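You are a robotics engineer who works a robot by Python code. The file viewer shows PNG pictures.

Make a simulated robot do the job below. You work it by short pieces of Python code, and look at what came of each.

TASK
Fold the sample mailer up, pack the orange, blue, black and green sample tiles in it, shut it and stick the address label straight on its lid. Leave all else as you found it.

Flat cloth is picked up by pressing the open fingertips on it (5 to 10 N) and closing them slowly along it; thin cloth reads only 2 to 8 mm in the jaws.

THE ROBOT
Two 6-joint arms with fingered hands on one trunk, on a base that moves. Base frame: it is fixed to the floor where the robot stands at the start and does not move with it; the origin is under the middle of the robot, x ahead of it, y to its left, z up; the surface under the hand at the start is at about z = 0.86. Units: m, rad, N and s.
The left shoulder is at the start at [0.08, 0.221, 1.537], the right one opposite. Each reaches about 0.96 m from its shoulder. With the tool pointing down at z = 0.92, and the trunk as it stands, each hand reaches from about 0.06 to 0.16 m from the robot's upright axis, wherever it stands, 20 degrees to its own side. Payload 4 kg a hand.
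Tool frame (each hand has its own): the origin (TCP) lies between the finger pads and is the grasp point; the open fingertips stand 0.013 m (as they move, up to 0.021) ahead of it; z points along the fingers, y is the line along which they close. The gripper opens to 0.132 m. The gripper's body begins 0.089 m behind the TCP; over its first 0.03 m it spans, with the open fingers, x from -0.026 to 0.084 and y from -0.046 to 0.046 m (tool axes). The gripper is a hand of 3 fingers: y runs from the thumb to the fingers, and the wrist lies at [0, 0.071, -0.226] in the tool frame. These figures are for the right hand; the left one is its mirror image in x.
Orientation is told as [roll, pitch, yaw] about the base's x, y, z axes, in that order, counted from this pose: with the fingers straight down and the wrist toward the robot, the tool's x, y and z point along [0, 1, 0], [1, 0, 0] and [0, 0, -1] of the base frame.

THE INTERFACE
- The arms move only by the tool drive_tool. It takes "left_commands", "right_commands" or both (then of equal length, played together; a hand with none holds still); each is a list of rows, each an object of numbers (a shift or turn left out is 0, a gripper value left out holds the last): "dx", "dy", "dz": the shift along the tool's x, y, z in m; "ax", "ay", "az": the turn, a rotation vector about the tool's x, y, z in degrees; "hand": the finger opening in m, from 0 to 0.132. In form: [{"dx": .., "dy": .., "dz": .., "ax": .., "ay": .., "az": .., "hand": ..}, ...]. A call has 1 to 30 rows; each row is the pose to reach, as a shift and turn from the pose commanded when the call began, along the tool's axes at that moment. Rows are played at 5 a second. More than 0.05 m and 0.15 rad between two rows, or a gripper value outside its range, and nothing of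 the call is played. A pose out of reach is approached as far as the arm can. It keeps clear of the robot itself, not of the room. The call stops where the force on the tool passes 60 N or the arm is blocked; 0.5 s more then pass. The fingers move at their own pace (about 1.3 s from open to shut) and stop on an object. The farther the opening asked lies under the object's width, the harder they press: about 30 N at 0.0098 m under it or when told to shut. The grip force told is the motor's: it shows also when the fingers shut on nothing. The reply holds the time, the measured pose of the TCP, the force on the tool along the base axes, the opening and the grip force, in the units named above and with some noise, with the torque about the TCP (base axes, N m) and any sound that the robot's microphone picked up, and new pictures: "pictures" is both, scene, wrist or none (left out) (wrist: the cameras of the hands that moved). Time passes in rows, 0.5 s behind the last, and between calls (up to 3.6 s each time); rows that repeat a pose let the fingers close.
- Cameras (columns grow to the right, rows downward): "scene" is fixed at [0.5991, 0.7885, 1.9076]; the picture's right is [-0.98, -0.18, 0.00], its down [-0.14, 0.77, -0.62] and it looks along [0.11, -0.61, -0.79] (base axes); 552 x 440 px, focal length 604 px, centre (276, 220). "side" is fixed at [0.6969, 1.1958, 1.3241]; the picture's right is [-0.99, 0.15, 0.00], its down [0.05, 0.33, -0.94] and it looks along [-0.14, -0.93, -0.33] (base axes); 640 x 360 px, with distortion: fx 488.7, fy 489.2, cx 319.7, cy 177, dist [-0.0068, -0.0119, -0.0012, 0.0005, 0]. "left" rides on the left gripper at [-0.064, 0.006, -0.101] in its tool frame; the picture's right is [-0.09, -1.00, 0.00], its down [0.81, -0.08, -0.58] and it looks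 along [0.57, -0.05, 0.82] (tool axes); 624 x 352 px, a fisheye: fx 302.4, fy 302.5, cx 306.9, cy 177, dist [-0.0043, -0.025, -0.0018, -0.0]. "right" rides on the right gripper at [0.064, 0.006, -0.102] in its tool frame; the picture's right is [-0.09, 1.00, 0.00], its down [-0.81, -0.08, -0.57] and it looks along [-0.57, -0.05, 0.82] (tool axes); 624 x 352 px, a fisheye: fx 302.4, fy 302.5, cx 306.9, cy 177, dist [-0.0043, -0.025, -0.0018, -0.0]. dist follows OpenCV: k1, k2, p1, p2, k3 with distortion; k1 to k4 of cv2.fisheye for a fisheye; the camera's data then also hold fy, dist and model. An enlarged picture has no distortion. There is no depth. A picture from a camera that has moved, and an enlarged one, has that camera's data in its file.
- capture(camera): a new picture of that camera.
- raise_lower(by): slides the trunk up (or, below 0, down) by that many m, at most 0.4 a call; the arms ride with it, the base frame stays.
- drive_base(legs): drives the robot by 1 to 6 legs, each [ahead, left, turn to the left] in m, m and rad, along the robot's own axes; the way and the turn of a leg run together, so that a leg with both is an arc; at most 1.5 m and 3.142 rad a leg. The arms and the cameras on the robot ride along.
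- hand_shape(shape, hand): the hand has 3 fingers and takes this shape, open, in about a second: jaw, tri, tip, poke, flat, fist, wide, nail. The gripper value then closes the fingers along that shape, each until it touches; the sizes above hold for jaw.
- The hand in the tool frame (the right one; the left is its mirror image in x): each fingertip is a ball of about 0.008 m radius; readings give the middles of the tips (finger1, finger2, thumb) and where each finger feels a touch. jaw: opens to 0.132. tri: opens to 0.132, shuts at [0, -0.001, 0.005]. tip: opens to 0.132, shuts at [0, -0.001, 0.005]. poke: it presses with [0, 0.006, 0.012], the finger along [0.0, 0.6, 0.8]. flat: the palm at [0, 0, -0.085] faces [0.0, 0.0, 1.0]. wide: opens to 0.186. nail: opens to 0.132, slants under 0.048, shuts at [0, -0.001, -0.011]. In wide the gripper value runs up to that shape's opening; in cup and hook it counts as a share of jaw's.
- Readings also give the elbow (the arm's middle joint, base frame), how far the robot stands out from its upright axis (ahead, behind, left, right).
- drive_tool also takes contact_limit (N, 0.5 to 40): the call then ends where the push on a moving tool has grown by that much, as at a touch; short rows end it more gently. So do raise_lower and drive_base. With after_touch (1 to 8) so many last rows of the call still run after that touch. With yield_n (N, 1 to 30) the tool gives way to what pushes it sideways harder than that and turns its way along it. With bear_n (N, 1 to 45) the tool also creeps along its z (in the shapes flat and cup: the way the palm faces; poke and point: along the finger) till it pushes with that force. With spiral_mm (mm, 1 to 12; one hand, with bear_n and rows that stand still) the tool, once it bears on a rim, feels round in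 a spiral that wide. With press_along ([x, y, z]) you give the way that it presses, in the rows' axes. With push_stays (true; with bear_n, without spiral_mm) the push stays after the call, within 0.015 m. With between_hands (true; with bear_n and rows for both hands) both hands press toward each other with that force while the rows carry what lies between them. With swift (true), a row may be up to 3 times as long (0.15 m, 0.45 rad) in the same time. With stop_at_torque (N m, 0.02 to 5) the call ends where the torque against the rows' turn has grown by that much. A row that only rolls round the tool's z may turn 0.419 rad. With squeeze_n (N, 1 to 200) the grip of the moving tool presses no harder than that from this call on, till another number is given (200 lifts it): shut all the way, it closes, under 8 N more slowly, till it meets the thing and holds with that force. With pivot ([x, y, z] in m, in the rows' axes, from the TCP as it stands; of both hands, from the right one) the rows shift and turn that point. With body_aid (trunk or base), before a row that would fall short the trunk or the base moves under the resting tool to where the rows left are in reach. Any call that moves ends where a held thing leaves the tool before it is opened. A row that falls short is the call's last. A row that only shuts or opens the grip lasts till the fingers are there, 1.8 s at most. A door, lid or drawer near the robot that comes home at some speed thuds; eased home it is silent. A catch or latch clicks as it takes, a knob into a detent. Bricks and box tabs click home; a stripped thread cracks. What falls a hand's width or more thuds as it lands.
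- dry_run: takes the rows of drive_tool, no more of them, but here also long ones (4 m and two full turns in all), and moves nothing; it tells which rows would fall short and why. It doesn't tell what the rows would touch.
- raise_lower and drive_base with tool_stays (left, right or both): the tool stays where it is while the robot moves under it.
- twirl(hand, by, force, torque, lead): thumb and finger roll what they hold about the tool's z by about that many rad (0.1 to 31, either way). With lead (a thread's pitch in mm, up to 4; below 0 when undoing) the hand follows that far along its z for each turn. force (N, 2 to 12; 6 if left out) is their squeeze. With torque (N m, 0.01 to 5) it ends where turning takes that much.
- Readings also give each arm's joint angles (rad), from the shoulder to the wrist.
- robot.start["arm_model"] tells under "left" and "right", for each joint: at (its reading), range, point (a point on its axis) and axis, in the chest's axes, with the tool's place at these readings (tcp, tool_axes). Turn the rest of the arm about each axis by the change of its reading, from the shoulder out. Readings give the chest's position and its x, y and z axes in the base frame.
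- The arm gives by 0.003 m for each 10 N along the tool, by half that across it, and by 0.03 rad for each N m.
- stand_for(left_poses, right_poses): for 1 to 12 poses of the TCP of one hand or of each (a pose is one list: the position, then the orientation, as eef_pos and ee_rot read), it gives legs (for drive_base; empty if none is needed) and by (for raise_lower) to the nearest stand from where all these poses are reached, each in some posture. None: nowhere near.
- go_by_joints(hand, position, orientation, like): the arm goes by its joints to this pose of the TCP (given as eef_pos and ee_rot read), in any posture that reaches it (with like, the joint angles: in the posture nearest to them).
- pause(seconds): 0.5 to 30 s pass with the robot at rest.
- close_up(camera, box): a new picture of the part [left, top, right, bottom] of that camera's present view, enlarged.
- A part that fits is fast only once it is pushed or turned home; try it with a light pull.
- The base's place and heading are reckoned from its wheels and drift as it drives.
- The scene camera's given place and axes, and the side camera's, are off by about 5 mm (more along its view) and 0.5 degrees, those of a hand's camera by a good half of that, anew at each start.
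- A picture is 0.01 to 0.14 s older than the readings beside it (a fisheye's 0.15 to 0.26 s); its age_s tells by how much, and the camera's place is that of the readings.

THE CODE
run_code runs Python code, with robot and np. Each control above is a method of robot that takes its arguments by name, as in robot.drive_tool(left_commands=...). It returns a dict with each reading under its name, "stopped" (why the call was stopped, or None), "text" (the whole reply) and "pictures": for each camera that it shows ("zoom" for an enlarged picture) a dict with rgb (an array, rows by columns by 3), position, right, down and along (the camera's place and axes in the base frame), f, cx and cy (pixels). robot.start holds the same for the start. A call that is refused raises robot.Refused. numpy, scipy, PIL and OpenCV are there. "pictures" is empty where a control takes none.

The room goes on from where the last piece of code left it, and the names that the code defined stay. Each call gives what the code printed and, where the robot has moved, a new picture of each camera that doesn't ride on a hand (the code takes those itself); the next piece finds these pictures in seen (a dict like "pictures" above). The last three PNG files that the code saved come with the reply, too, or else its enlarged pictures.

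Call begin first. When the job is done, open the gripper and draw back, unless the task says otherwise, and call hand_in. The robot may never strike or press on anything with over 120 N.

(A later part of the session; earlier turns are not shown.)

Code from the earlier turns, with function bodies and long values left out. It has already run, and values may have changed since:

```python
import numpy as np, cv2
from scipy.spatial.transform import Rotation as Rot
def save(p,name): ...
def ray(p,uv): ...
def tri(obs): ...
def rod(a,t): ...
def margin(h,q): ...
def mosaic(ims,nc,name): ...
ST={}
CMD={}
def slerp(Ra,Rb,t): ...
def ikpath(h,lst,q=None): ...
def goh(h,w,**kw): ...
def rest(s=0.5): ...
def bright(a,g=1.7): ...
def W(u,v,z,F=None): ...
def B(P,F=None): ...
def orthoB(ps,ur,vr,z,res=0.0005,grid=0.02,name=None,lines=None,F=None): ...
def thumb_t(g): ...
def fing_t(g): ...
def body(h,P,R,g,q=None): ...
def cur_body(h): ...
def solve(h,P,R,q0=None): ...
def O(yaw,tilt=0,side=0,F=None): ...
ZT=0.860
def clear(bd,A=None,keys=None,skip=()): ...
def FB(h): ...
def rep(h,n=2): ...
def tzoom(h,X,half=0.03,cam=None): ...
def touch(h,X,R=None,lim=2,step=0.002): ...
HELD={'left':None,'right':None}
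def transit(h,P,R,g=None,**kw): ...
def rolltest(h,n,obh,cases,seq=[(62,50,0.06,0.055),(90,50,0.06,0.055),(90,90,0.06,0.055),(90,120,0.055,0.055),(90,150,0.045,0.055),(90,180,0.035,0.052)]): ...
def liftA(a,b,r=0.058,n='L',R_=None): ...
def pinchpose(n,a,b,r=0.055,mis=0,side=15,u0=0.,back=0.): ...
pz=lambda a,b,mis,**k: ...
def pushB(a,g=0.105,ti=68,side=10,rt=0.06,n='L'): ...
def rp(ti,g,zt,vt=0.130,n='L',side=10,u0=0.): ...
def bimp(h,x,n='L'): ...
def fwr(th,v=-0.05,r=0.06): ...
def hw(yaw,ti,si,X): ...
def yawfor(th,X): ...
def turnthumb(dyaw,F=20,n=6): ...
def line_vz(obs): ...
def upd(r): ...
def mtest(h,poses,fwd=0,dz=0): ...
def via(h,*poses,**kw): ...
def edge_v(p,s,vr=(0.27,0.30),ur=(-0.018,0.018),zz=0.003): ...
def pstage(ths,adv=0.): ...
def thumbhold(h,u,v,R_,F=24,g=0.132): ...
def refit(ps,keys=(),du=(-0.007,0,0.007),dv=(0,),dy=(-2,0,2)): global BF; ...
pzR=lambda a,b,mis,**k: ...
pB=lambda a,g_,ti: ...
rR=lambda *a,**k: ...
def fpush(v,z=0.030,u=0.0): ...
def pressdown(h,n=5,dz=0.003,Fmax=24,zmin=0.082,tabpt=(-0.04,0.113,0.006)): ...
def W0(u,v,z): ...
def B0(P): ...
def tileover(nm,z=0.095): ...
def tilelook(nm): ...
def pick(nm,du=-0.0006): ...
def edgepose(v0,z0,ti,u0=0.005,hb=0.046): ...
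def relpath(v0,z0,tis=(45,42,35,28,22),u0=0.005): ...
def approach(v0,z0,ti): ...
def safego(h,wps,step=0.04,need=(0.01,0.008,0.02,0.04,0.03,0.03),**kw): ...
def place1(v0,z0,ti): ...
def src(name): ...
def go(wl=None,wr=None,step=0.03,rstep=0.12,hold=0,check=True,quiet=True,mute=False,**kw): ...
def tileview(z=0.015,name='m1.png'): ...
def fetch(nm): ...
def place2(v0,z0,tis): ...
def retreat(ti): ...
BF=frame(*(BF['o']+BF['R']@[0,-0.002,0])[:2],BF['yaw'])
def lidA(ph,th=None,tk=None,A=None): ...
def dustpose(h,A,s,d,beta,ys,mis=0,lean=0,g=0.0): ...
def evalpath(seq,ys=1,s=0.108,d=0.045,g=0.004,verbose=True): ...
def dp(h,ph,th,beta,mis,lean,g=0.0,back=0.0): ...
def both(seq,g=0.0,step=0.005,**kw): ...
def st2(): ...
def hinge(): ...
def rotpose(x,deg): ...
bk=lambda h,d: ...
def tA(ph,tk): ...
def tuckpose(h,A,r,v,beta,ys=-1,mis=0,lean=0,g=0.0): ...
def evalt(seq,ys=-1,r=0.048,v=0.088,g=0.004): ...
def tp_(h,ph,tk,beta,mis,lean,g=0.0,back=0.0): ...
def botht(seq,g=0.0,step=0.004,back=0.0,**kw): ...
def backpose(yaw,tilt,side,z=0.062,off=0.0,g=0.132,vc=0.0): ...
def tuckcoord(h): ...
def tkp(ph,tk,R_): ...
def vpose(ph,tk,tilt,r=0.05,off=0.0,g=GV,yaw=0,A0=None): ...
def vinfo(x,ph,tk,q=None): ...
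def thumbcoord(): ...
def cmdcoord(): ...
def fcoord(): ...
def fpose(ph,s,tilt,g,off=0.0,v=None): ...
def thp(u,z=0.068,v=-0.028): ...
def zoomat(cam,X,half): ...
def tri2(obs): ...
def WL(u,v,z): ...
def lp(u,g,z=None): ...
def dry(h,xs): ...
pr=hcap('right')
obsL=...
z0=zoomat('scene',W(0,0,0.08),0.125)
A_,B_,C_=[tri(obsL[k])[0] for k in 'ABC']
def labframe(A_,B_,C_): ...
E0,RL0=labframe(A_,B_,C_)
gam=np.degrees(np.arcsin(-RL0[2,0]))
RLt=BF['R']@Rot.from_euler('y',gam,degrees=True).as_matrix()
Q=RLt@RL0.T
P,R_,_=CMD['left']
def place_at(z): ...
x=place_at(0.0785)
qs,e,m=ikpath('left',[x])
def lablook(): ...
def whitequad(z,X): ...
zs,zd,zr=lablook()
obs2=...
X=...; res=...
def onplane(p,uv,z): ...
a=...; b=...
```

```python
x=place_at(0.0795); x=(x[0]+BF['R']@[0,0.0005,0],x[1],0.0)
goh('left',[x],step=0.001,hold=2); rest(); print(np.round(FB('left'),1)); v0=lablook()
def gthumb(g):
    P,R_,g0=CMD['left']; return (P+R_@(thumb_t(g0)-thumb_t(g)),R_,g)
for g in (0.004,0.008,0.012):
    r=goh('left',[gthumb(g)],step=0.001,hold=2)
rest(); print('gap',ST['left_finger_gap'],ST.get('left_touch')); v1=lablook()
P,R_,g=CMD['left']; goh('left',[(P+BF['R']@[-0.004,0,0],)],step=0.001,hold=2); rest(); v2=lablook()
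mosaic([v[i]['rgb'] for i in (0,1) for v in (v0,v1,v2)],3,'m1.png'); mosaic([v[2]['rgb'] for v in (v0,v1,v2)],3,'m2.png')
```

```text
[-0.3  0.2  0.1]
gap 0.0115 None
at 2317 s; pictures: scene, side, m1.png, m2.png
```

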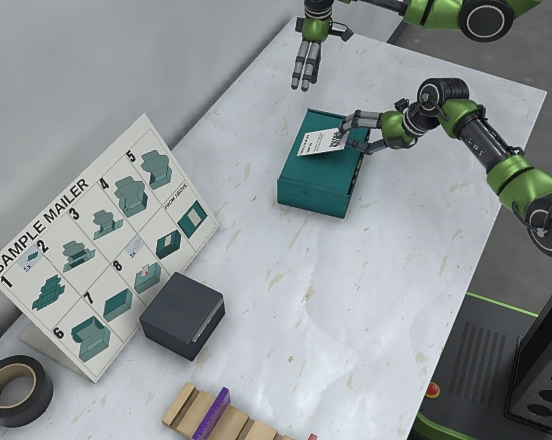

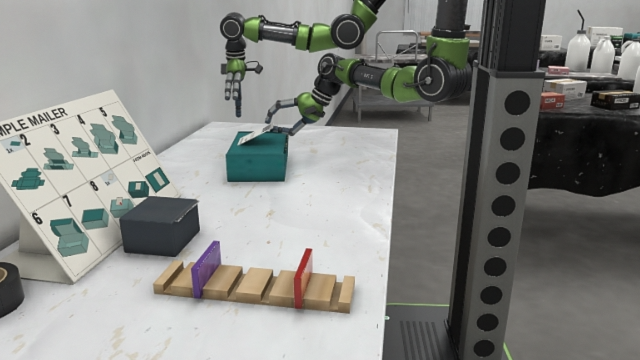

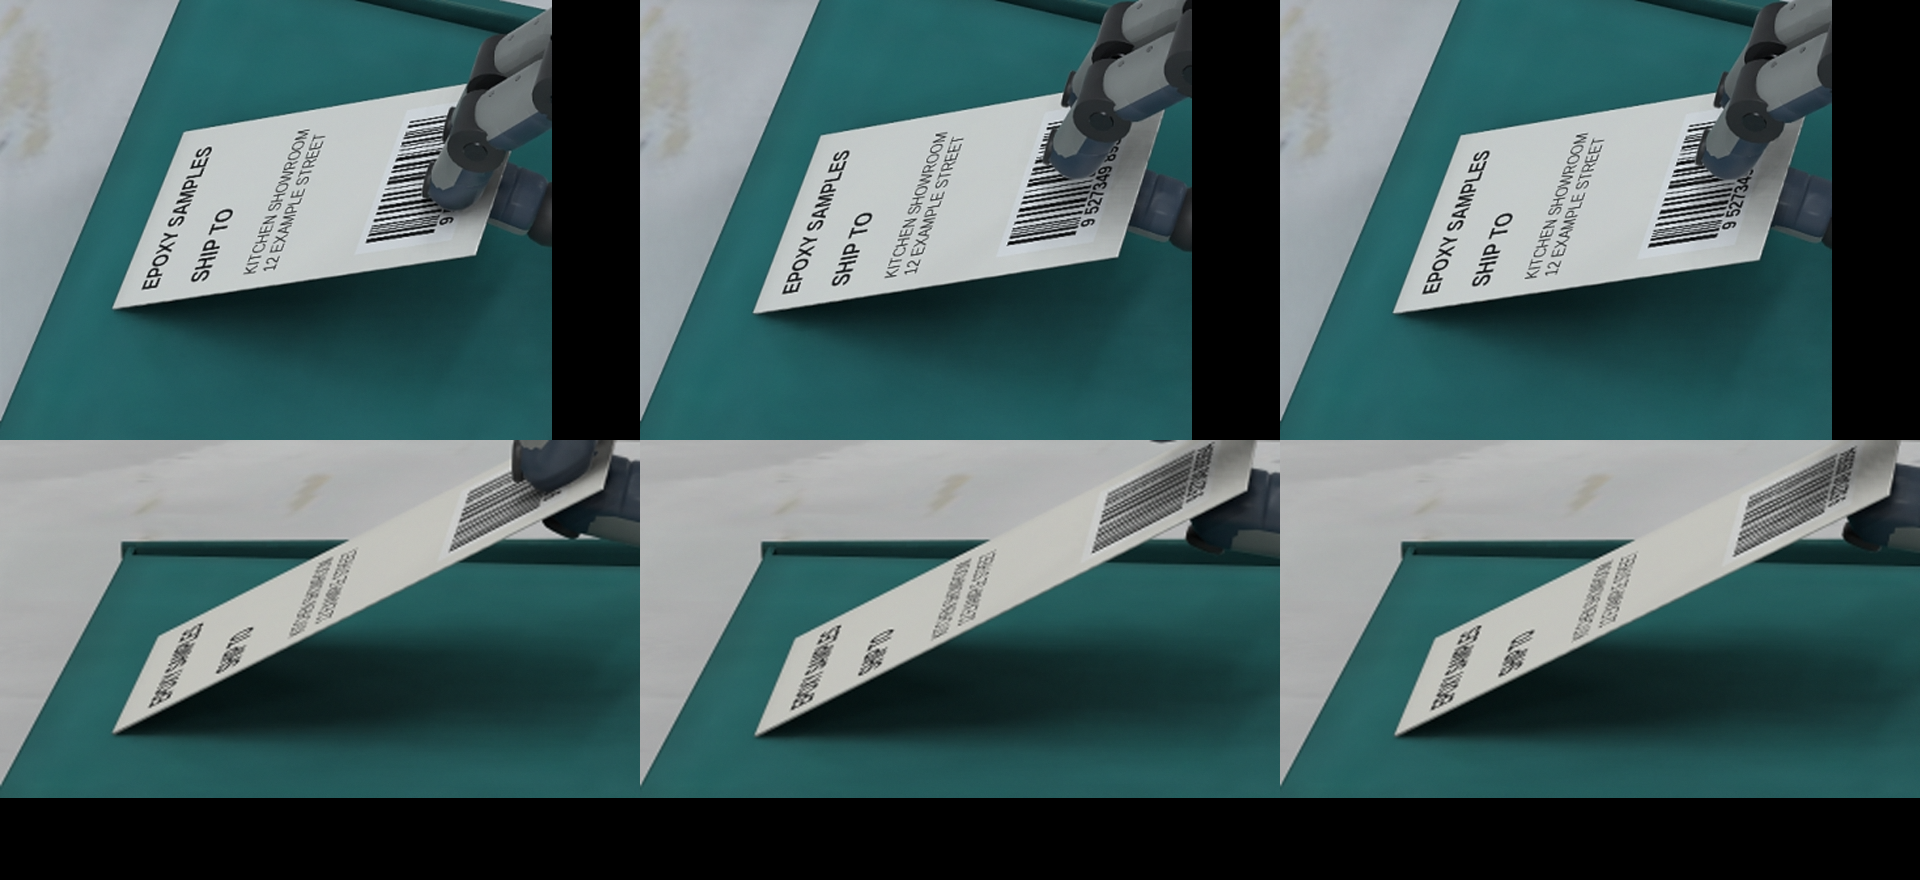

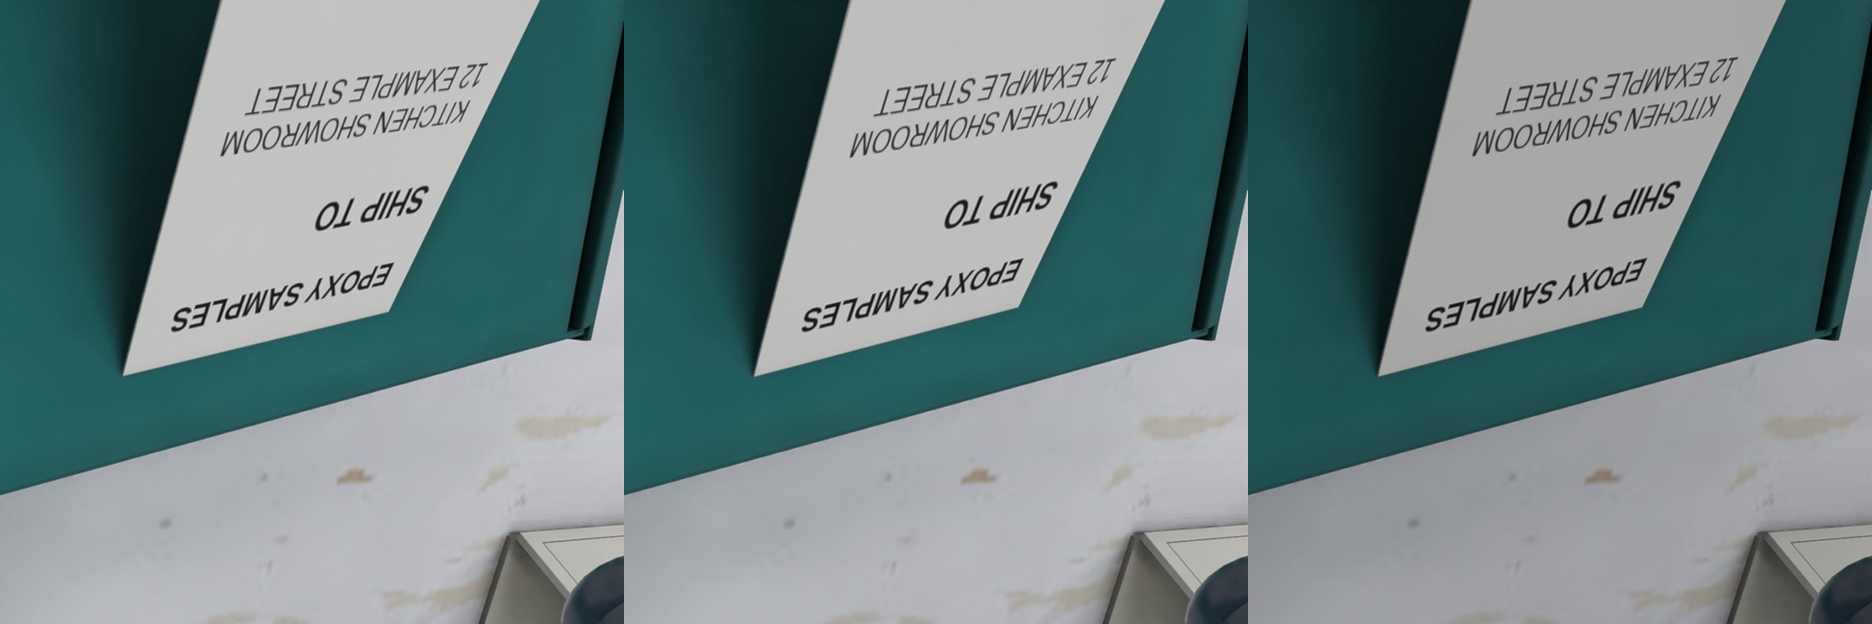

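```python
zr=v2[2]; a,b=onplane(zr,(130,376),0.0797),onplane(zr,(395,308),0.0797); print(np.round(a*1000,1),np.round(b*1000,1),'edge yaw vs lid %.2f'%(np.degrees(np.arctan2(-(b-a)[0],(b-a)[1]))+0.41))
P,R_,g=CMD['left']; R2=rod(BF['R']@[0,1,0],np.radians(6))@R_
T0=P+R_@thumb_t(g); 
def thb(du,dz,R): return (T0+BF['R']@[du,0,dz]-R@thumb_t(g),R,g)
W_=[thb(-0.005,-0.008,slerp(R_,R2,0.5)),thb(-0.009,-0.015,R2),thb(-0.016,-0.017,R2),thb(-0.028,-0.017,R2)]
for x in W_:
    qs,e,m=ikpath('left',[x]); print(np.round(B(x[0]+x[1]@thumb_t(g))*1000,1),clear(body('left',*x,qs[-1]))[:2])
ims=[]
for x in W_:
    r=goh('left',[x],step=0.001,hold=1); v=lablook(); ims.append(v)
mosaic([v[1]['rgb'] for v in ims],2,'m1.png'); mosaic([v[2]['rgb'] for v in ims],4,'m2.png')
```

```text
[ 59.3 -34.6  79.7] [58.3 42.4 79.7] edge yaw vs lid 1.15
[-46.2   1.1 110.5] [(0.0164, 'front', 't1'), (0.0205, 'lid', 't1')]
[-50.2   1.1 103.5] [(0.0117, 'front', 't1'), (0.0162, 'lid', 't2')]
[-57.2   1.1 101.5] [(0.0111, 'front', 't2'), (0.0147, 'lid', 't2')]
[-69.2   1.1 101.5] [(0.0121, 'front', 't2'), (0.0158, 'lid', 't2')]
at 2326 s; pictures: scene, side, m1.png
```

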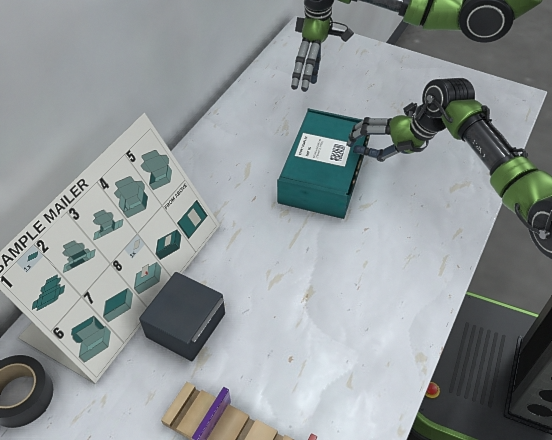

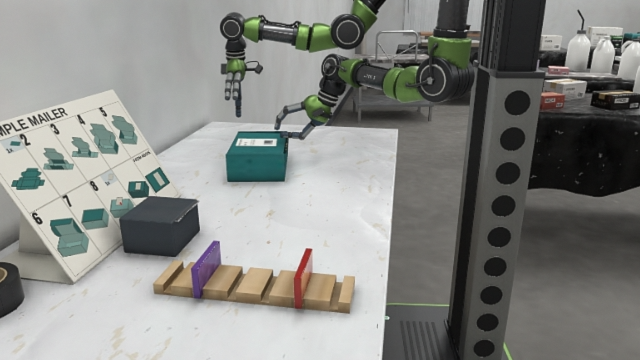

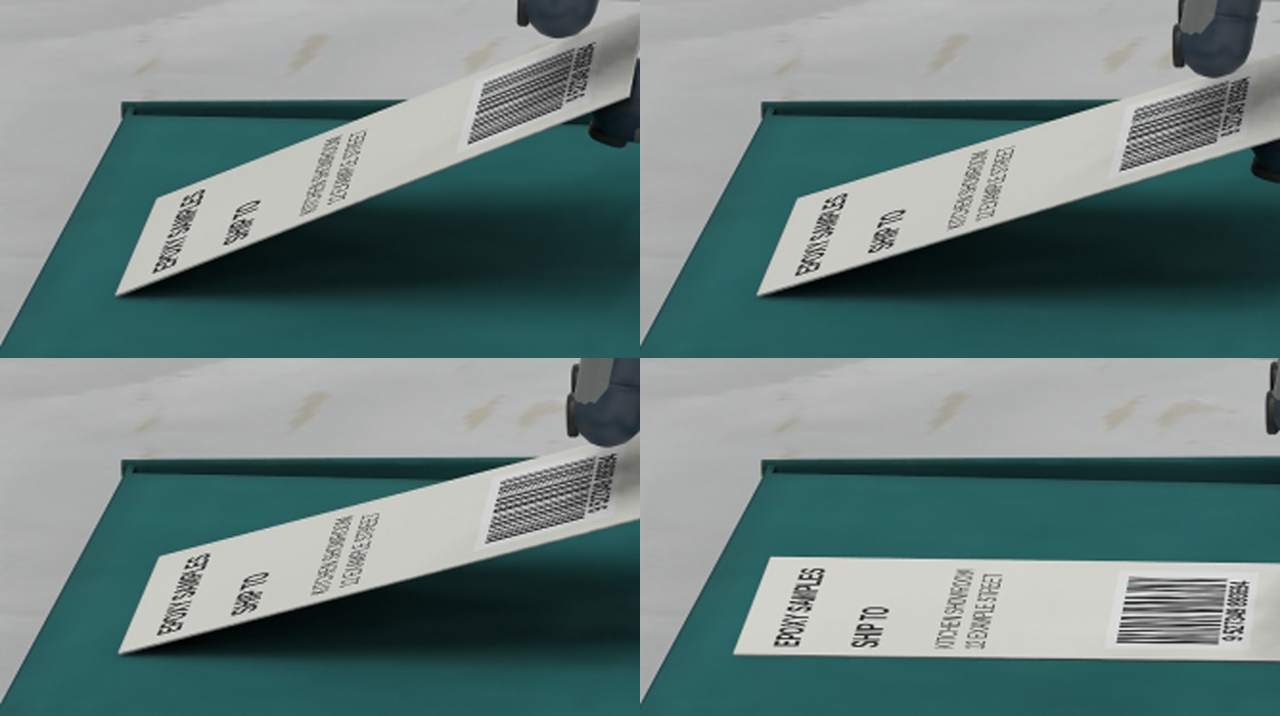

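```python
P,R_,g=CMD['left']; goh('left',[(P+BF['R']@[-0.005,0.02,0.04],)],step=0.01); transit('left',W(-0.04,0.22,0.17),O(-90,40,0),0.06)
transit('right',W(0.02,-0.03,0.19),O(90,20,-8),0.132); rest()
def topview(name='m1.png'):
    z0=zoomat('scene',W(0,0,0.08),0.125); zr=tzoom('right',W(0.0,0,0.079),0.125)
    a=orthoB(z0,(-0.095,0.095),(-0.135,0.135),0.0785,res=0.00025,grid=0); b=orthoB(zr,(-0.095,0.095),(-0.135,0.135),0.0785,res=0.00025,grid=0)
    out=[]
    for im in (a,b):
        m=((im.min(2)>110)).astype(np.uint8); m[:90]=0; m[-90:]=0; m[:,:250]=0; m[:,-250:]=0
        m=cv2.morphologyEx(m,cv2.MORPH_CLOSE,np.ones((9,9),np.uint8)); c=max(cv2.findContours(m,cv2.RETR_EXTERNAL,cv2.CHAIN_APPROX_NONE)[0],key=cv2.contourArea)
        (cx,cy),(w,h),an=cv2.minAreaRect(c); an=(an+45)%90-45
        print('centre u %.1f v %.1f size %.1f x %.1f yaw %.2f'%(95-cy*0.25,135-cx*0.25,w*0.25,h*0.25,-an))
    save(bright(a,1.2),'m1.png'); save(bright(b,1.2),'m2.png')
topview()
```

```text
centre u -47.2 v 11.8 size 61.3 x 12.3 yaw -39.64
centre u 8.7 v 2.9 size 116.4 x 77.6 yaw 1.83
at 2339 s; pictures: scene, side, m1.png, m2.png
```

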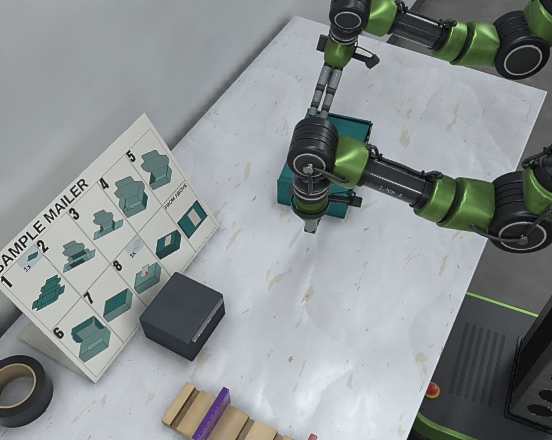

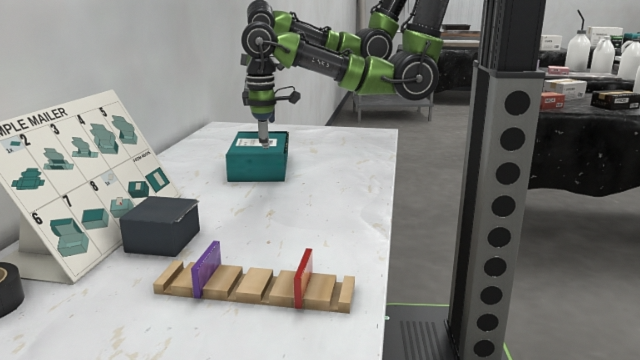

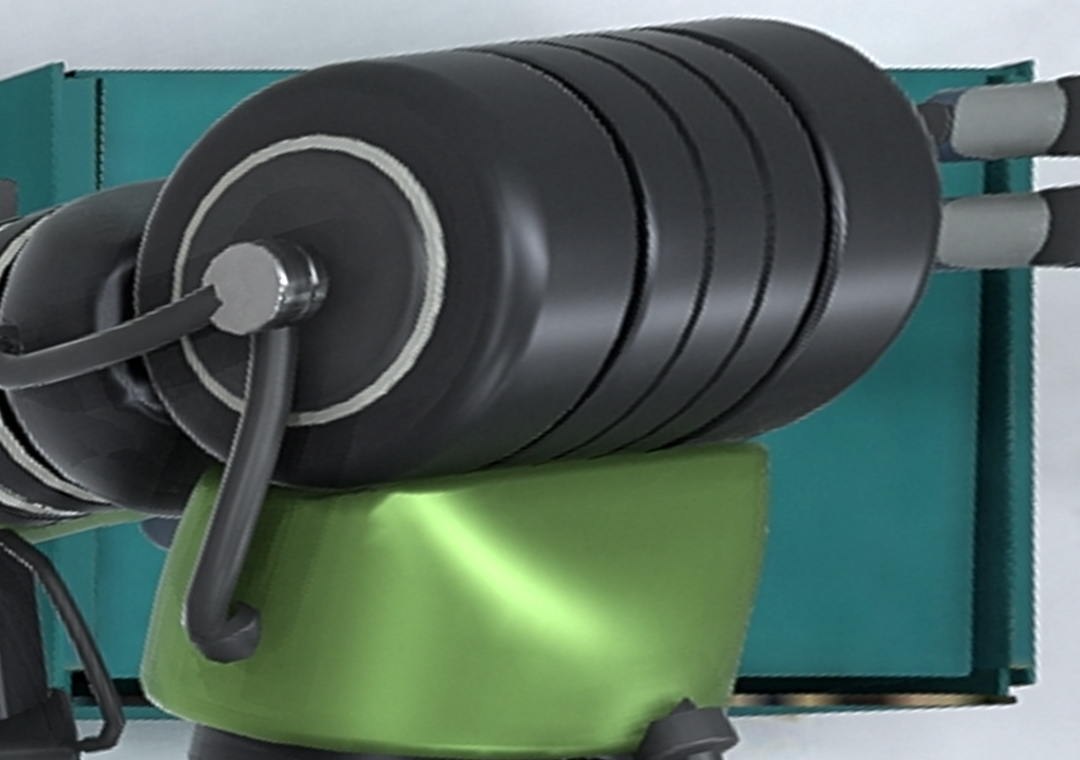

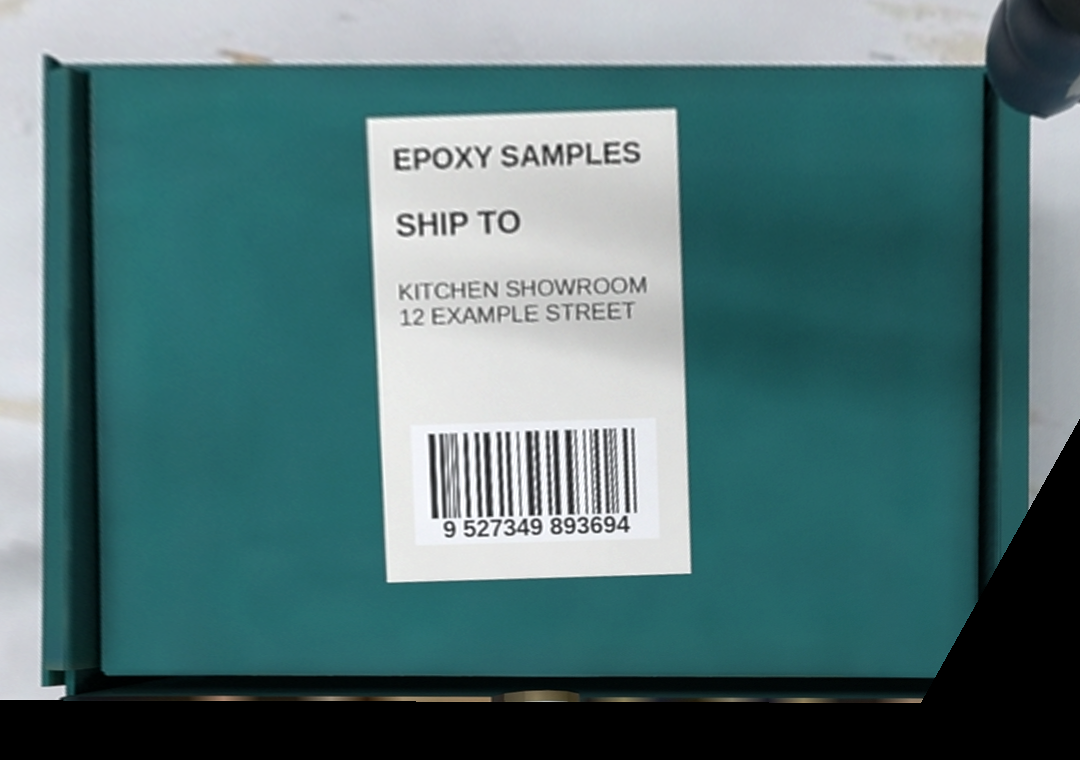

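```python
transit('left',W(-0.10,0.42,0.19),O(-90,45,0),0.06); rest()
z0=zoomat('scene',W(0,0,0.08),0.125); a=orthoB(z0,(-0.095,0.095),(-0.135,0.135),0.0785,res=0.00025,grid=0); save(bright(a,1.2),'m1.png')
ob=cur_body('left')
for yaw in (150,160,170,180):
    for ti in (6,12):
        g=0.07; R_=O(yaw,ti,0); P=W(0.072,-0.02,0.090)-R_@thumb_t(g); q=solve('right',P,R_)
        print(yaw,ti,None if q is None else (np.round(q,2),'m %.2f'%margin('right',q),np.round(B(P+R_@fing_t(g))*1000)))
```

```text
150 6 (array([-0.48,  0.42,  0.  ,  1.2 , -0.48, -1.27, -2.17]), 'm 0.74', array([-3., 23., 98.]))
150 12 (array([-0.44,  0.47,  0.  ,  1.15, -0.38, -1.31, -2.23]), 'm 0.70', array([ -1.,  22., 107.]))
160 6 (array([-0.46,  0.38,  0.  ,  1.26, -0.4 , -1.2 , -2.36]), 'm 0.64', array([-9.,  9., 98.]))
160 12 (array([-0.43,  0.45,  0.  ,  1.19, -0.32, -1.26, -2.42]), 'm 0.58', array([ -8.,   9., 107.]))
170 6 (array([-0.43,  0.36,  0.  ,  1.3 , -0.31, -1.15, -2.57]), 'm 0.43', array([-13.,  -5.,  98.]))
170 12 (array([-0.41,  0.43,  0.  ,  1.22, -0.24, -1.22, -2.62]), 'm 0.39', array([-12.,  -5., 107.]))
180 6 (array([-0.4 ,  0.34,  0.  ,  1.33, -0.19, -1.1 , -2.79]), 'm 0.21', array([-14., -20.,  98.]))
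180 12 (array([-0.39,  0.41,  0.  ,  1.24, -0.15, -1.19, -2.82]), 'm 0.18', array([-13., -20., 107.]))
at 2342 s; pictures: scene, side, m1.png
```

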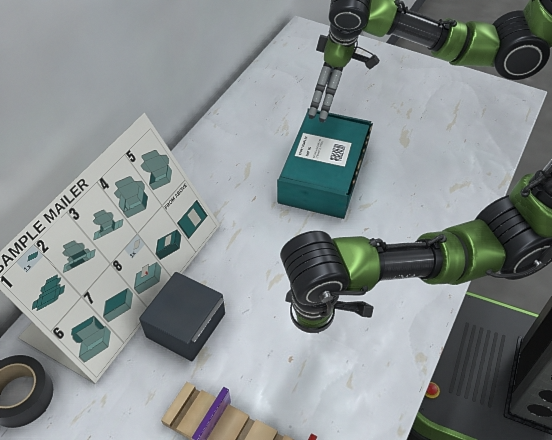

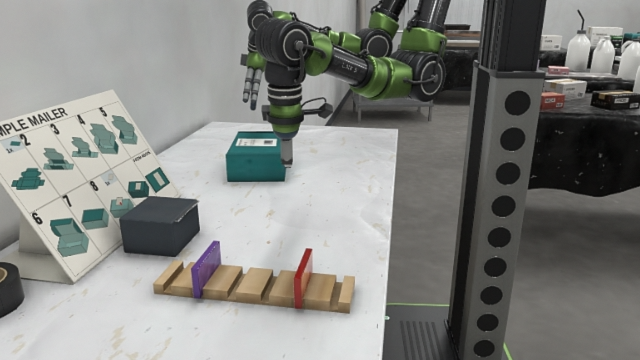

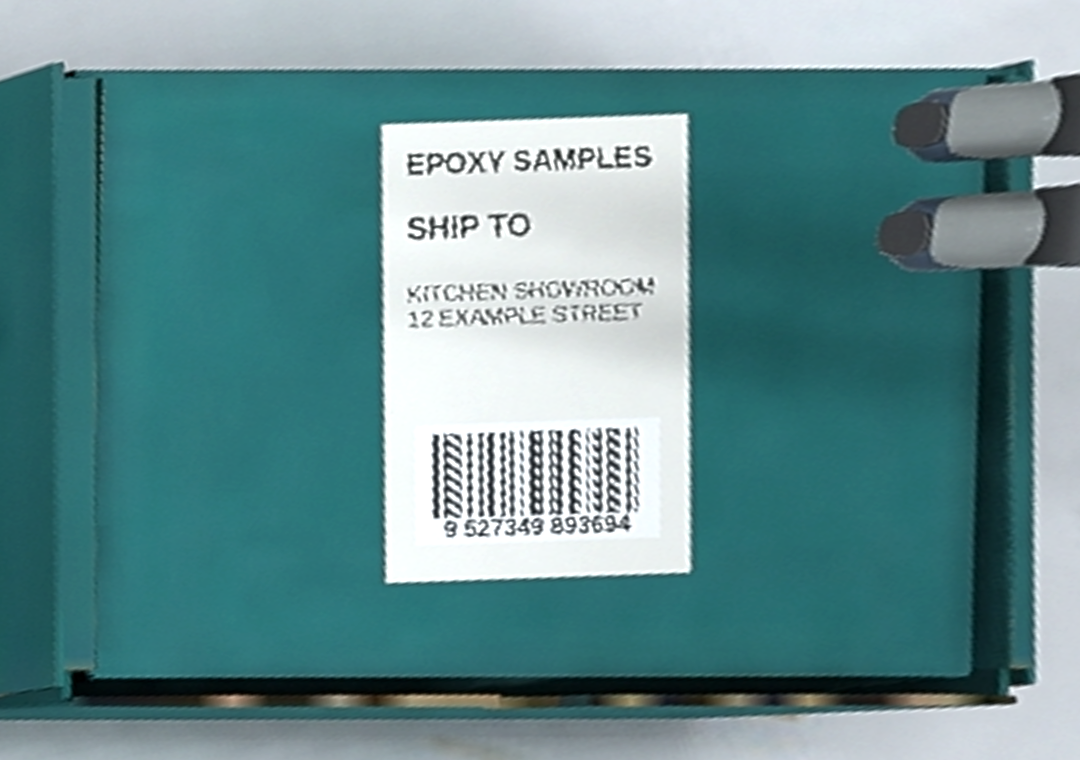

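```python
g=0.07; RN=O(178,7,0)
def nl(u,v,z): return (W(u,v,z)-RN@thumb_t(g),RN,g)
transit('right',*nl(0.071,-0.024,0.125)); goh('right',[nl(0.071,-0.024,0.096)],step=0.006,hold=1); rest()
def labmeas(save_=None):
    zr=tzoom('right',W(0.02,0,0.079),0.10); z0=zoomat('scene',W(0,0.01,0.08),0.09); o=[]
    for p in (z0,zr):
        im=orthoB(p,(-0.085,0.085),(-0.065,0.065),0.0785,res=0.00025,grid=0.01); o.append(bright(im,1.15))
    return o
o0=labmeas()
ok=touch('right',nl(0.071,-0.024,0.086)[0],lim=1.2,step=0.001); rep('right',2)
o1=labmeas(); mosaic(o0+o1,4,'m1.png'); save(tzoom('right',W(0.068,-0.024,0.082),0.02),'m2.png')
```

```text
right tcp [ 29.1 -21.7 101. ] f1 [-14.2 -32.3 100.7] f2 [-13.4  -8.  101.5] th [ 72.1 -23.   91. ] F [ 0.1  0.2 -0.1]
at 2351 s; pictures: scene, side, m2.png
```

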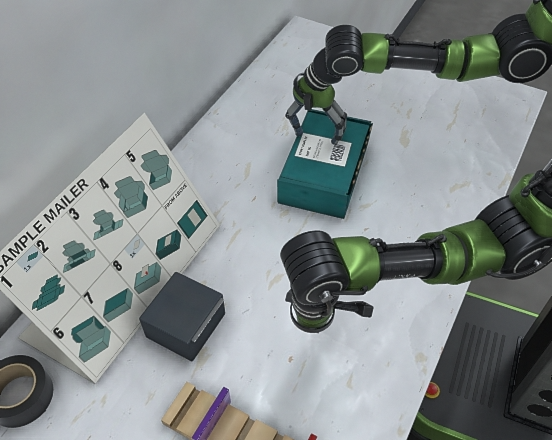

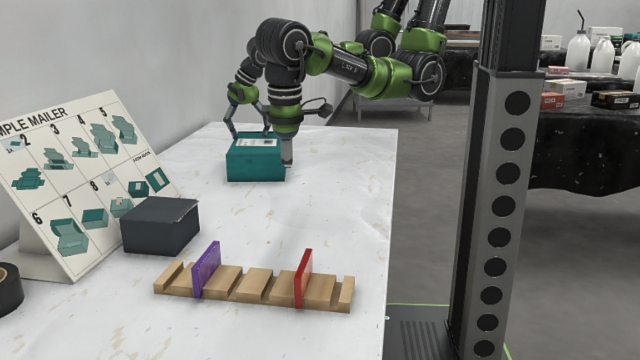

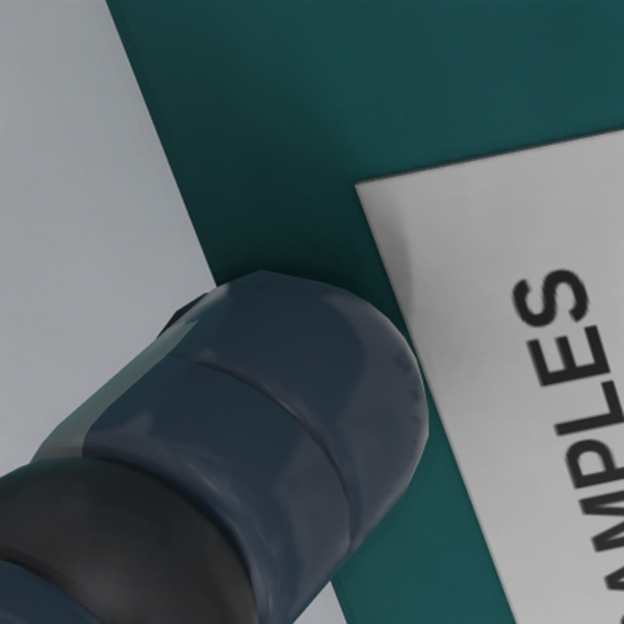

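```python
def labpose():
    z0=zoomat('scene',W(0,0.01,0.08),0.085); im=orthoB(z0,(-0.085,0.085),(-0.065,0.065),0.0785,res=0.00025,grid=0); gr=im.min(2).astype(float)
    def edge(pts,axis,sgn,lo,hi):
        out=[]
        for c in pts:
            prof=gr[lo:hi,c-2:c+3].mean(1) if axis==0 else gr[c-2:c+3,lo:hi].mean(0)
            d=np.gradient(cv2.GaussianBlur(prof[:,None],(1,5),1).ravel())*sgn; i=int(d.argmax()); w=np.maximum(d[max(i-3,0):i+4],0); out.append(lo+max(i-3,0)+(w*np.arange(len(w))).sum()/w.sum())
        return np.array(out)
    cols=np.arange(130,390,10); near=edge(cols,0,-1,520,600); k=np.polyfit(cols,near,1)
    cols2=np.arange(125,290,10); far=edge(cols2,0,1,55,125); k2=np.polyfit(cols2,far,1)
    rows=np.arange(130,520,15); left=edge(rows,1,1,80,130); k3=np.polyfit(rows,left,1)
    print('near u %.1f yaw %.2f | far u %.1f yaw %.2f | left v %.1f'%(85-np.polyval(k,260)*0.25,-np.degrees(k[0]),85-np.polyval(k2,260)*0.25,-np.degrees(k2[0]),65-np.polyval(k3,340)*0.25)); return im
im=labpose(); ims=[]
def nudge(du,F=1.5):
    P=CMD['right'][0]; pa=[float(x) for x in CMD['right'][1].T@[0,0,-1.]]
    r=goh('right',[(P+BF['R']@[du,0,0],)],step=0.0007,hold=2,bear_n=F,press_along=pa,check=False,mute=True); rep('right',1)
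nudge(0.0)
for k in range(3):
    nudge(-0.002); im=labpose(); ims.append(zoomat('side',W(0.066,-0.024,0.085),0.022)['rgb'])
mosaic(ims+[tzoom('right',W(0.066,-0.024,0.082),0.02)['rgb']],2,'m1.png'); save(im,'m2.png')
```

```text
near u -49.5 yaw 1.98 | far u 65.4 yaw 9.28 | left v 39.2
right tcp [ 28.4 -21.4  99.9] f1 [-15.  -32.   99.3] f2 [-14.1  -7.7 100.1] th [ 71.4 -22.7  90.2] F [ 0.1 -0.8  2.6] [None, None, [0.0026, -0.049, 0.0137]]
right tcp [ 26.2 -21.6  99.7] f1 [-17.2 -32.2  99.2] f2 [-16.3  -7.9 100. ] th [ 69.2 -22.9  90. ] F [ 0.8 -0.5  2.1] [None, None, [-0.0022, -0.0476, 0.0137]]
near u -49.5 yaw 1.98 | far u 65.4 yaw 9.27 | left v 39.2
right tcp [ 24.1 -22.  101.2] f1 [-19.2 -32.6 100.7] f2 [-18.4  -8.3 101.6] th [ 65.8 -23.6  92.7] F [-0.8 -0.5  1.8] [None, None, [-0.0024, -0.0465, 0.0142]]
near u -49.5 yaw 1.98 | far u 65.4 yaw 9.27 | left v 39.2
right tcp [ 22.9 -21.5 100.1] f1 [-20.4 -32.   99.6] f2 [-19.5  -7.7 100.5] th [ 65.  -23.5  91.8] F [0.6 0.2 1.8] [None, None, [-0.0017, -0.0475, 0.0143]]
near u -49.5 yaw 1.98 | far u 65.4 yaw 9.26 | left v 39.2
at 2358 s; pictures: scene, side, m1.png, m2.png
```

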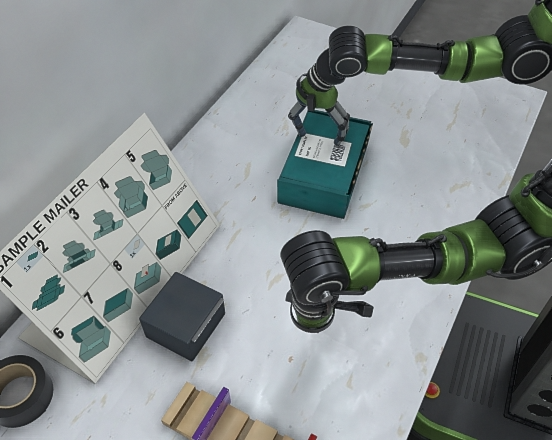

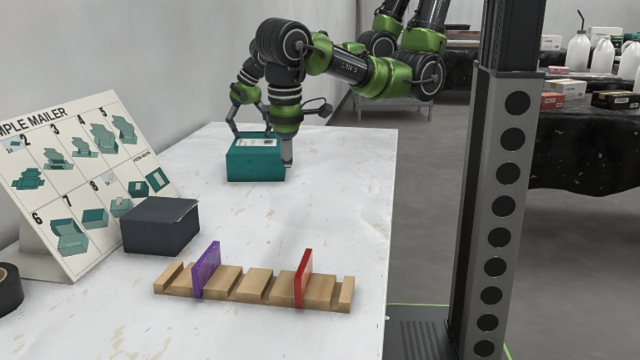

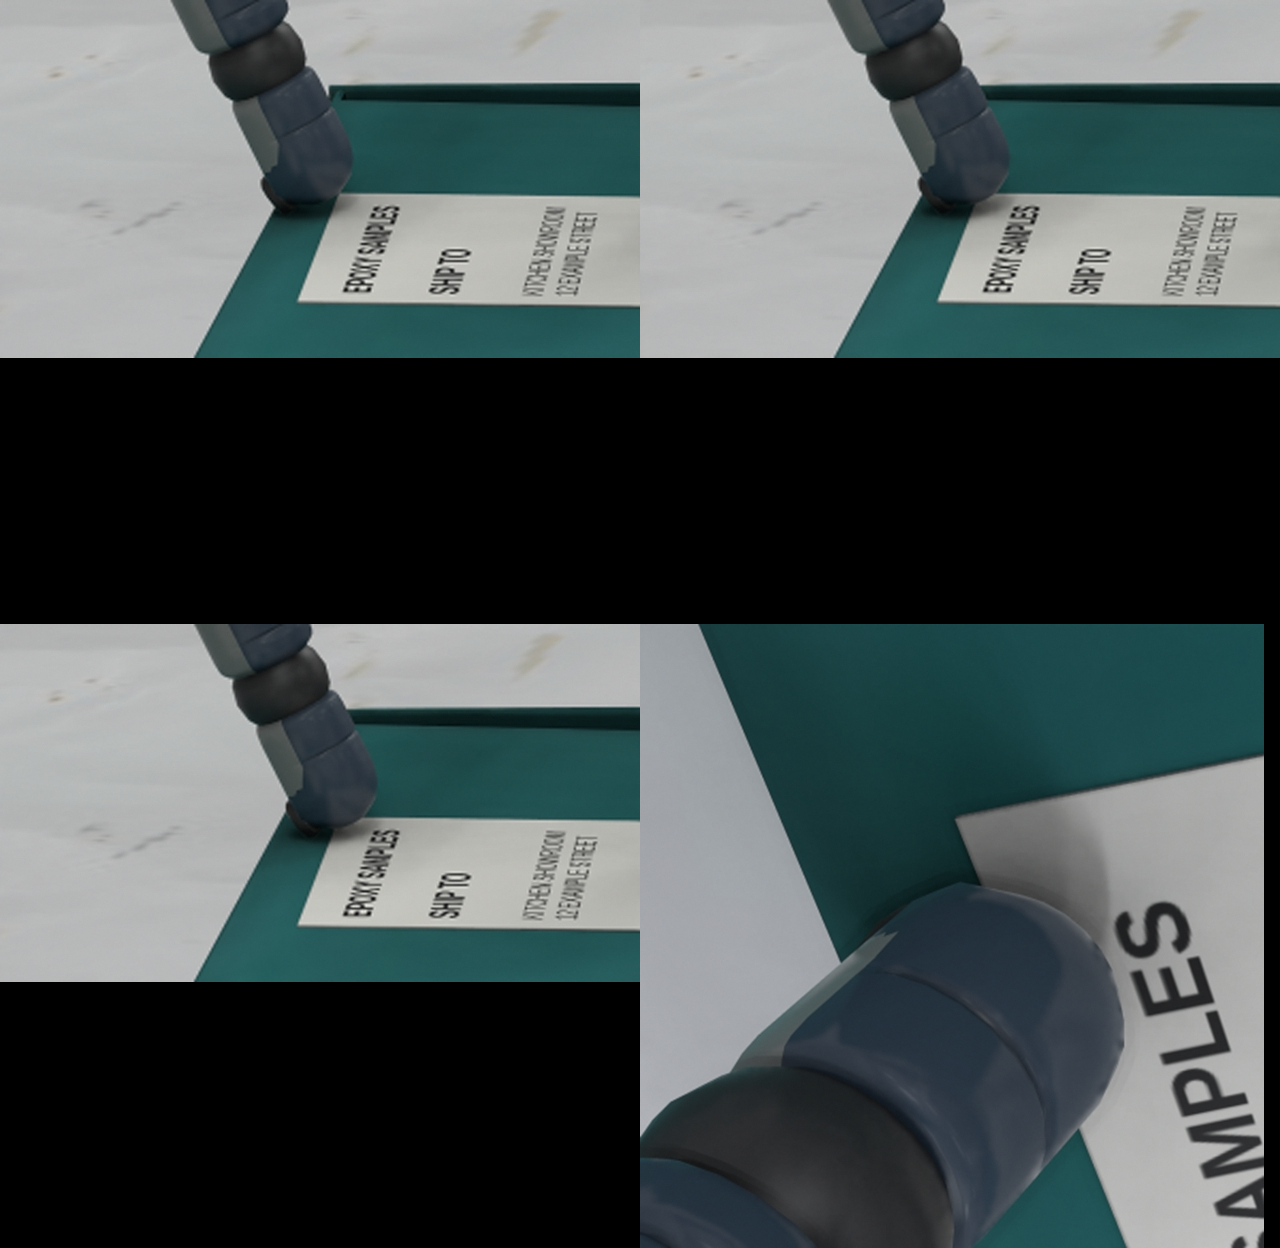

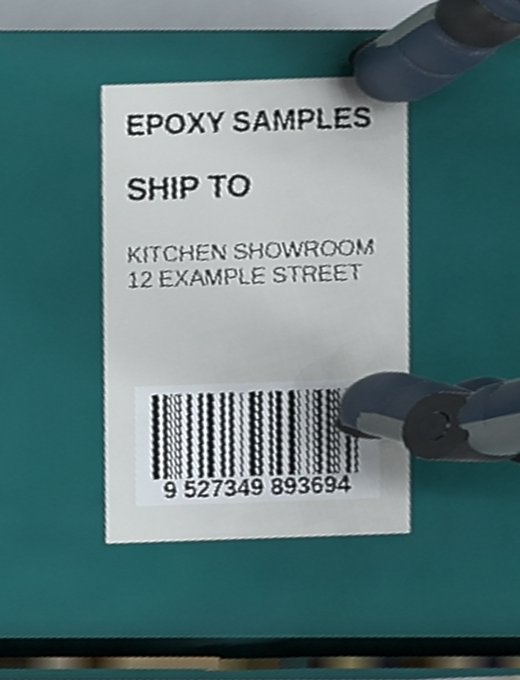

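```python
ims=[]
for k in range(3):
    nudge(-0.0017); im=labpose(); ims.append(zoomat('side',W(0.062,-0.024,0.085),0.022)['rgb'])
mosaic(ims,2,'m1.png'); save(im,'m2.png')
```

```text
right tcp [ 19.5 -20.8 102.4] f1 [-23.8 -31.4 102.1] f2 [-23.   -7.1 102.9] th [ 62.9 -22.3  93.1] F [ 0.  -0.4  0. ] 
near u -49.5 yaw 1.97 | far u 65.4 yaw 9.27 | left v 39.2
right tcp [ 19.3 -22.1 100.3] f1 [-24.  -32.8  99.7] f2 [-23.2  -8.5 100.5] th [ 63.1 -23.1  90.1] F [0.7 1.  3.3] [None, None, [-0.0009, -0.0491, 0.0141]]
near u -49.5 yaw 1.98 | far u 65.4 yaw 9.27 | left v 39.2
right tcp [ 18.2 -22.3 100.4] f1 [-25.2 -32.8  99.9] f2 [-24.3  -8.5 100.7] th [ 61.1 -24.   91.8] F [-0.9 -0.2  3.1] [None, None, [-0.0022, -0.0482, 0.0141]]
near u -52.0 yaw 1.02 | far u 62.6 yaw 1.00 | left v 39.4
at 2363 s; pictures: scene, side, m1.png, m2.png
```

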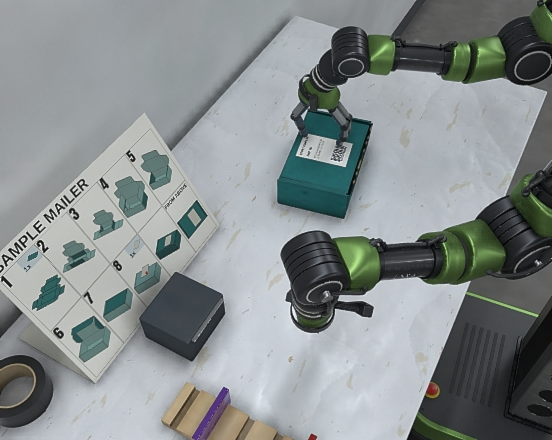

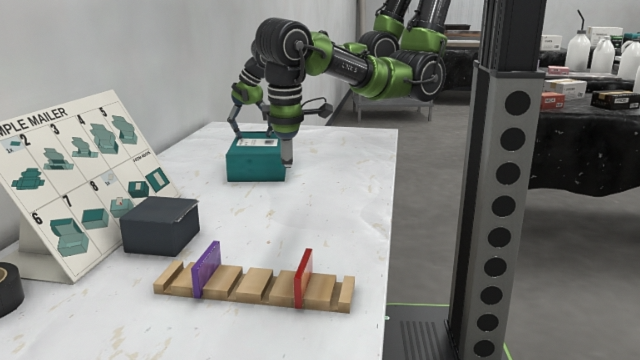

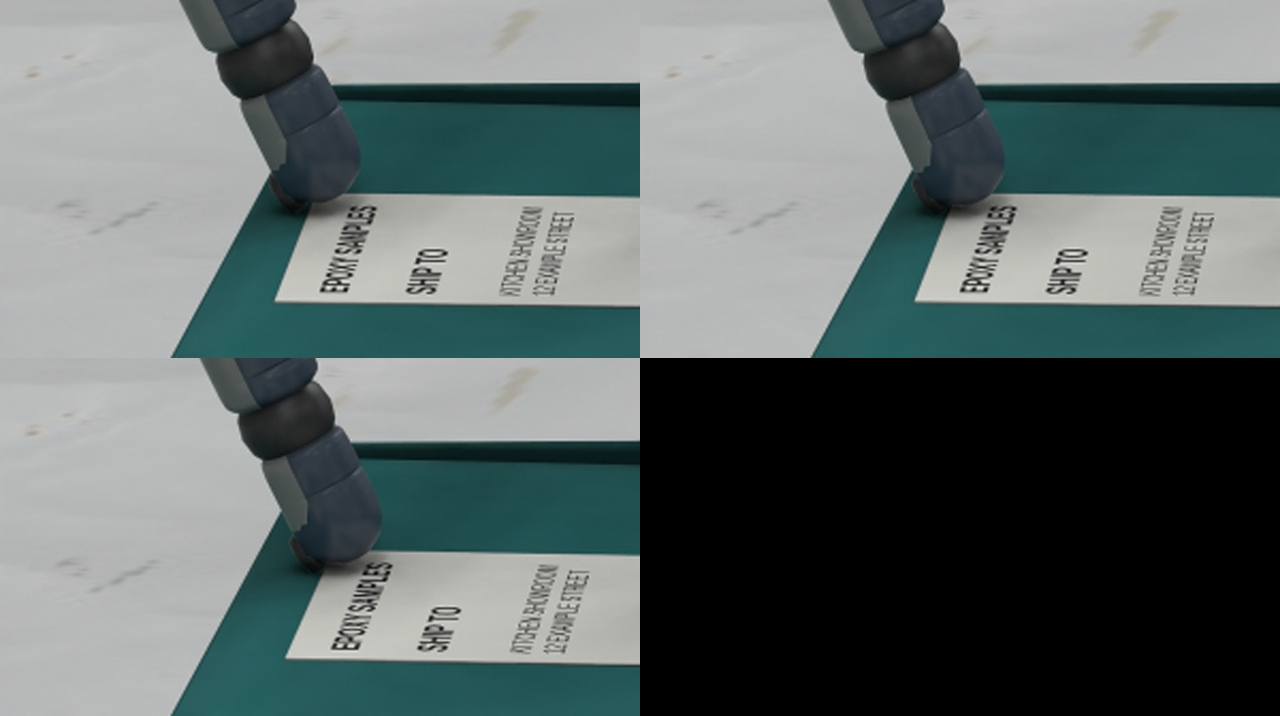

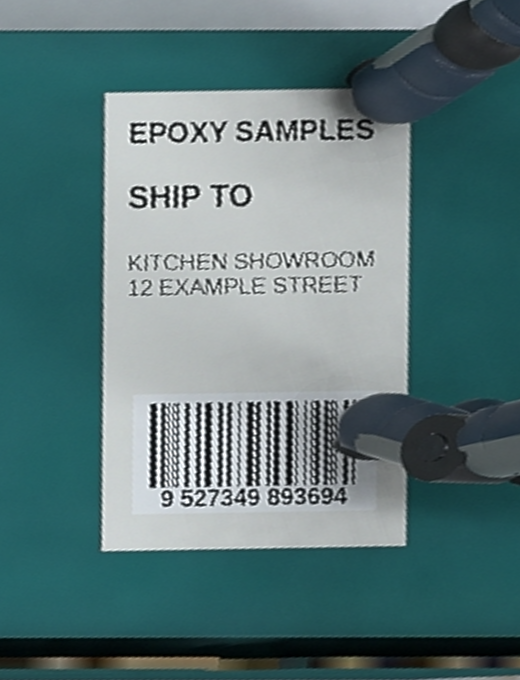

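```python
nudge(-0.0012); im=labpose()
nudge(-0.0010); im=labpose(); save(im,'m2.png')
```

```text
right tcp [ 15.4 -22.  101. ] f1 [-28.  -32.6 100.5] f2 [-27.1  -8.3 101.3] th [ 60.2 -24.   90.9] F [-0.3 -0.3  2. ] [None, None, [-0.0019, -0.0489, 0.014]]
near u -52.0 yaw 1.02 | far u 62.6 yaw 1.00 | left v 39.4
right tcp [ 14.7 -21.6 100. ] f1 [-28.7 -32.2  99.5] f2 [-27.8  -7.9 100.3] th [ 57.7 -23.1  91.1] F [ 0.7 -0.2  1.5] [None, None, [-0.0023, -0.0489, 0.0138]]
near u -53.2 yaw 0.55 | far u 61.5 yaw 0.56 | left v 39.4
at 2366 s; pictures: scene, side, m2.png
```

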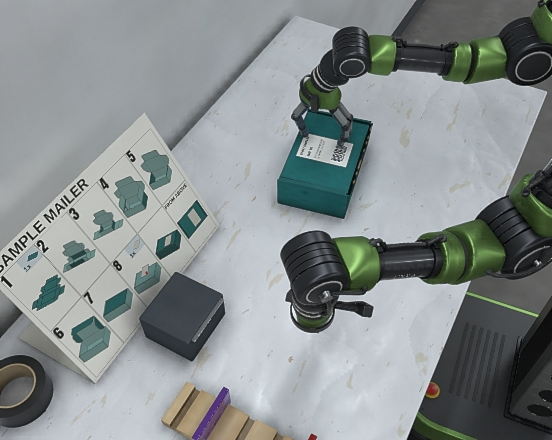

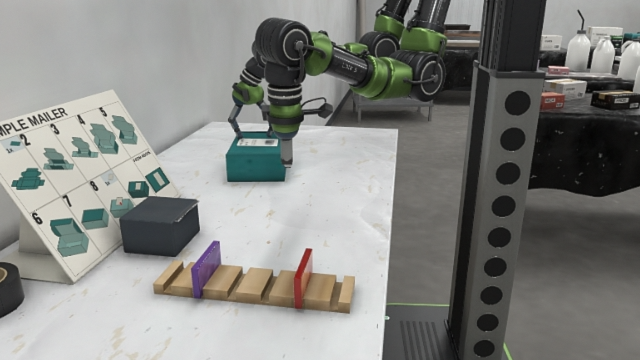

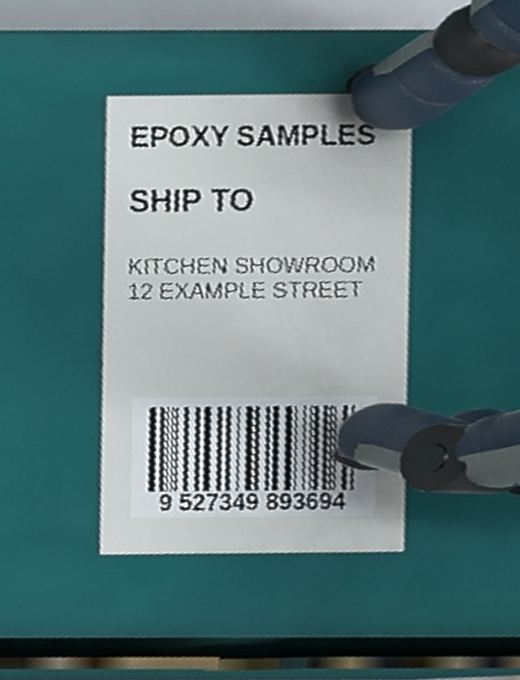

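```python
nudge(-0.0008); im=labpose()
P=CMD['right'][0]; goh('right',[(P+BF['R']@[0.002,0,0.001],),(P+BF['R']@[0.004,0,0.012],)],step=0.001); goh('right',[(P+BF['R']@[0.004,0,0.04],)],step=0.01); rest(); im=labpose(); save(im,'m2.png')
```

```text
right tcp [ 15.1 -22.1  99.7] f1 [-28.3 -32.7  99.2] f2 [-27.5  -8.4 100.1] th [ 58.1 -23.5  90.7] F [-0.4  0.3  0.8] [None, None, [-0.0011, -0.0483, 0.0138]]
near u -55.3 yaw -0.23 | far u 59.5 yaw -0.25 | left v 39.5
near u -55.3 yaw -0.24 | far u 59.5 yaw -0.25 | left v 39.5
at 2373 s; pictures: scene, side, m2.png
```

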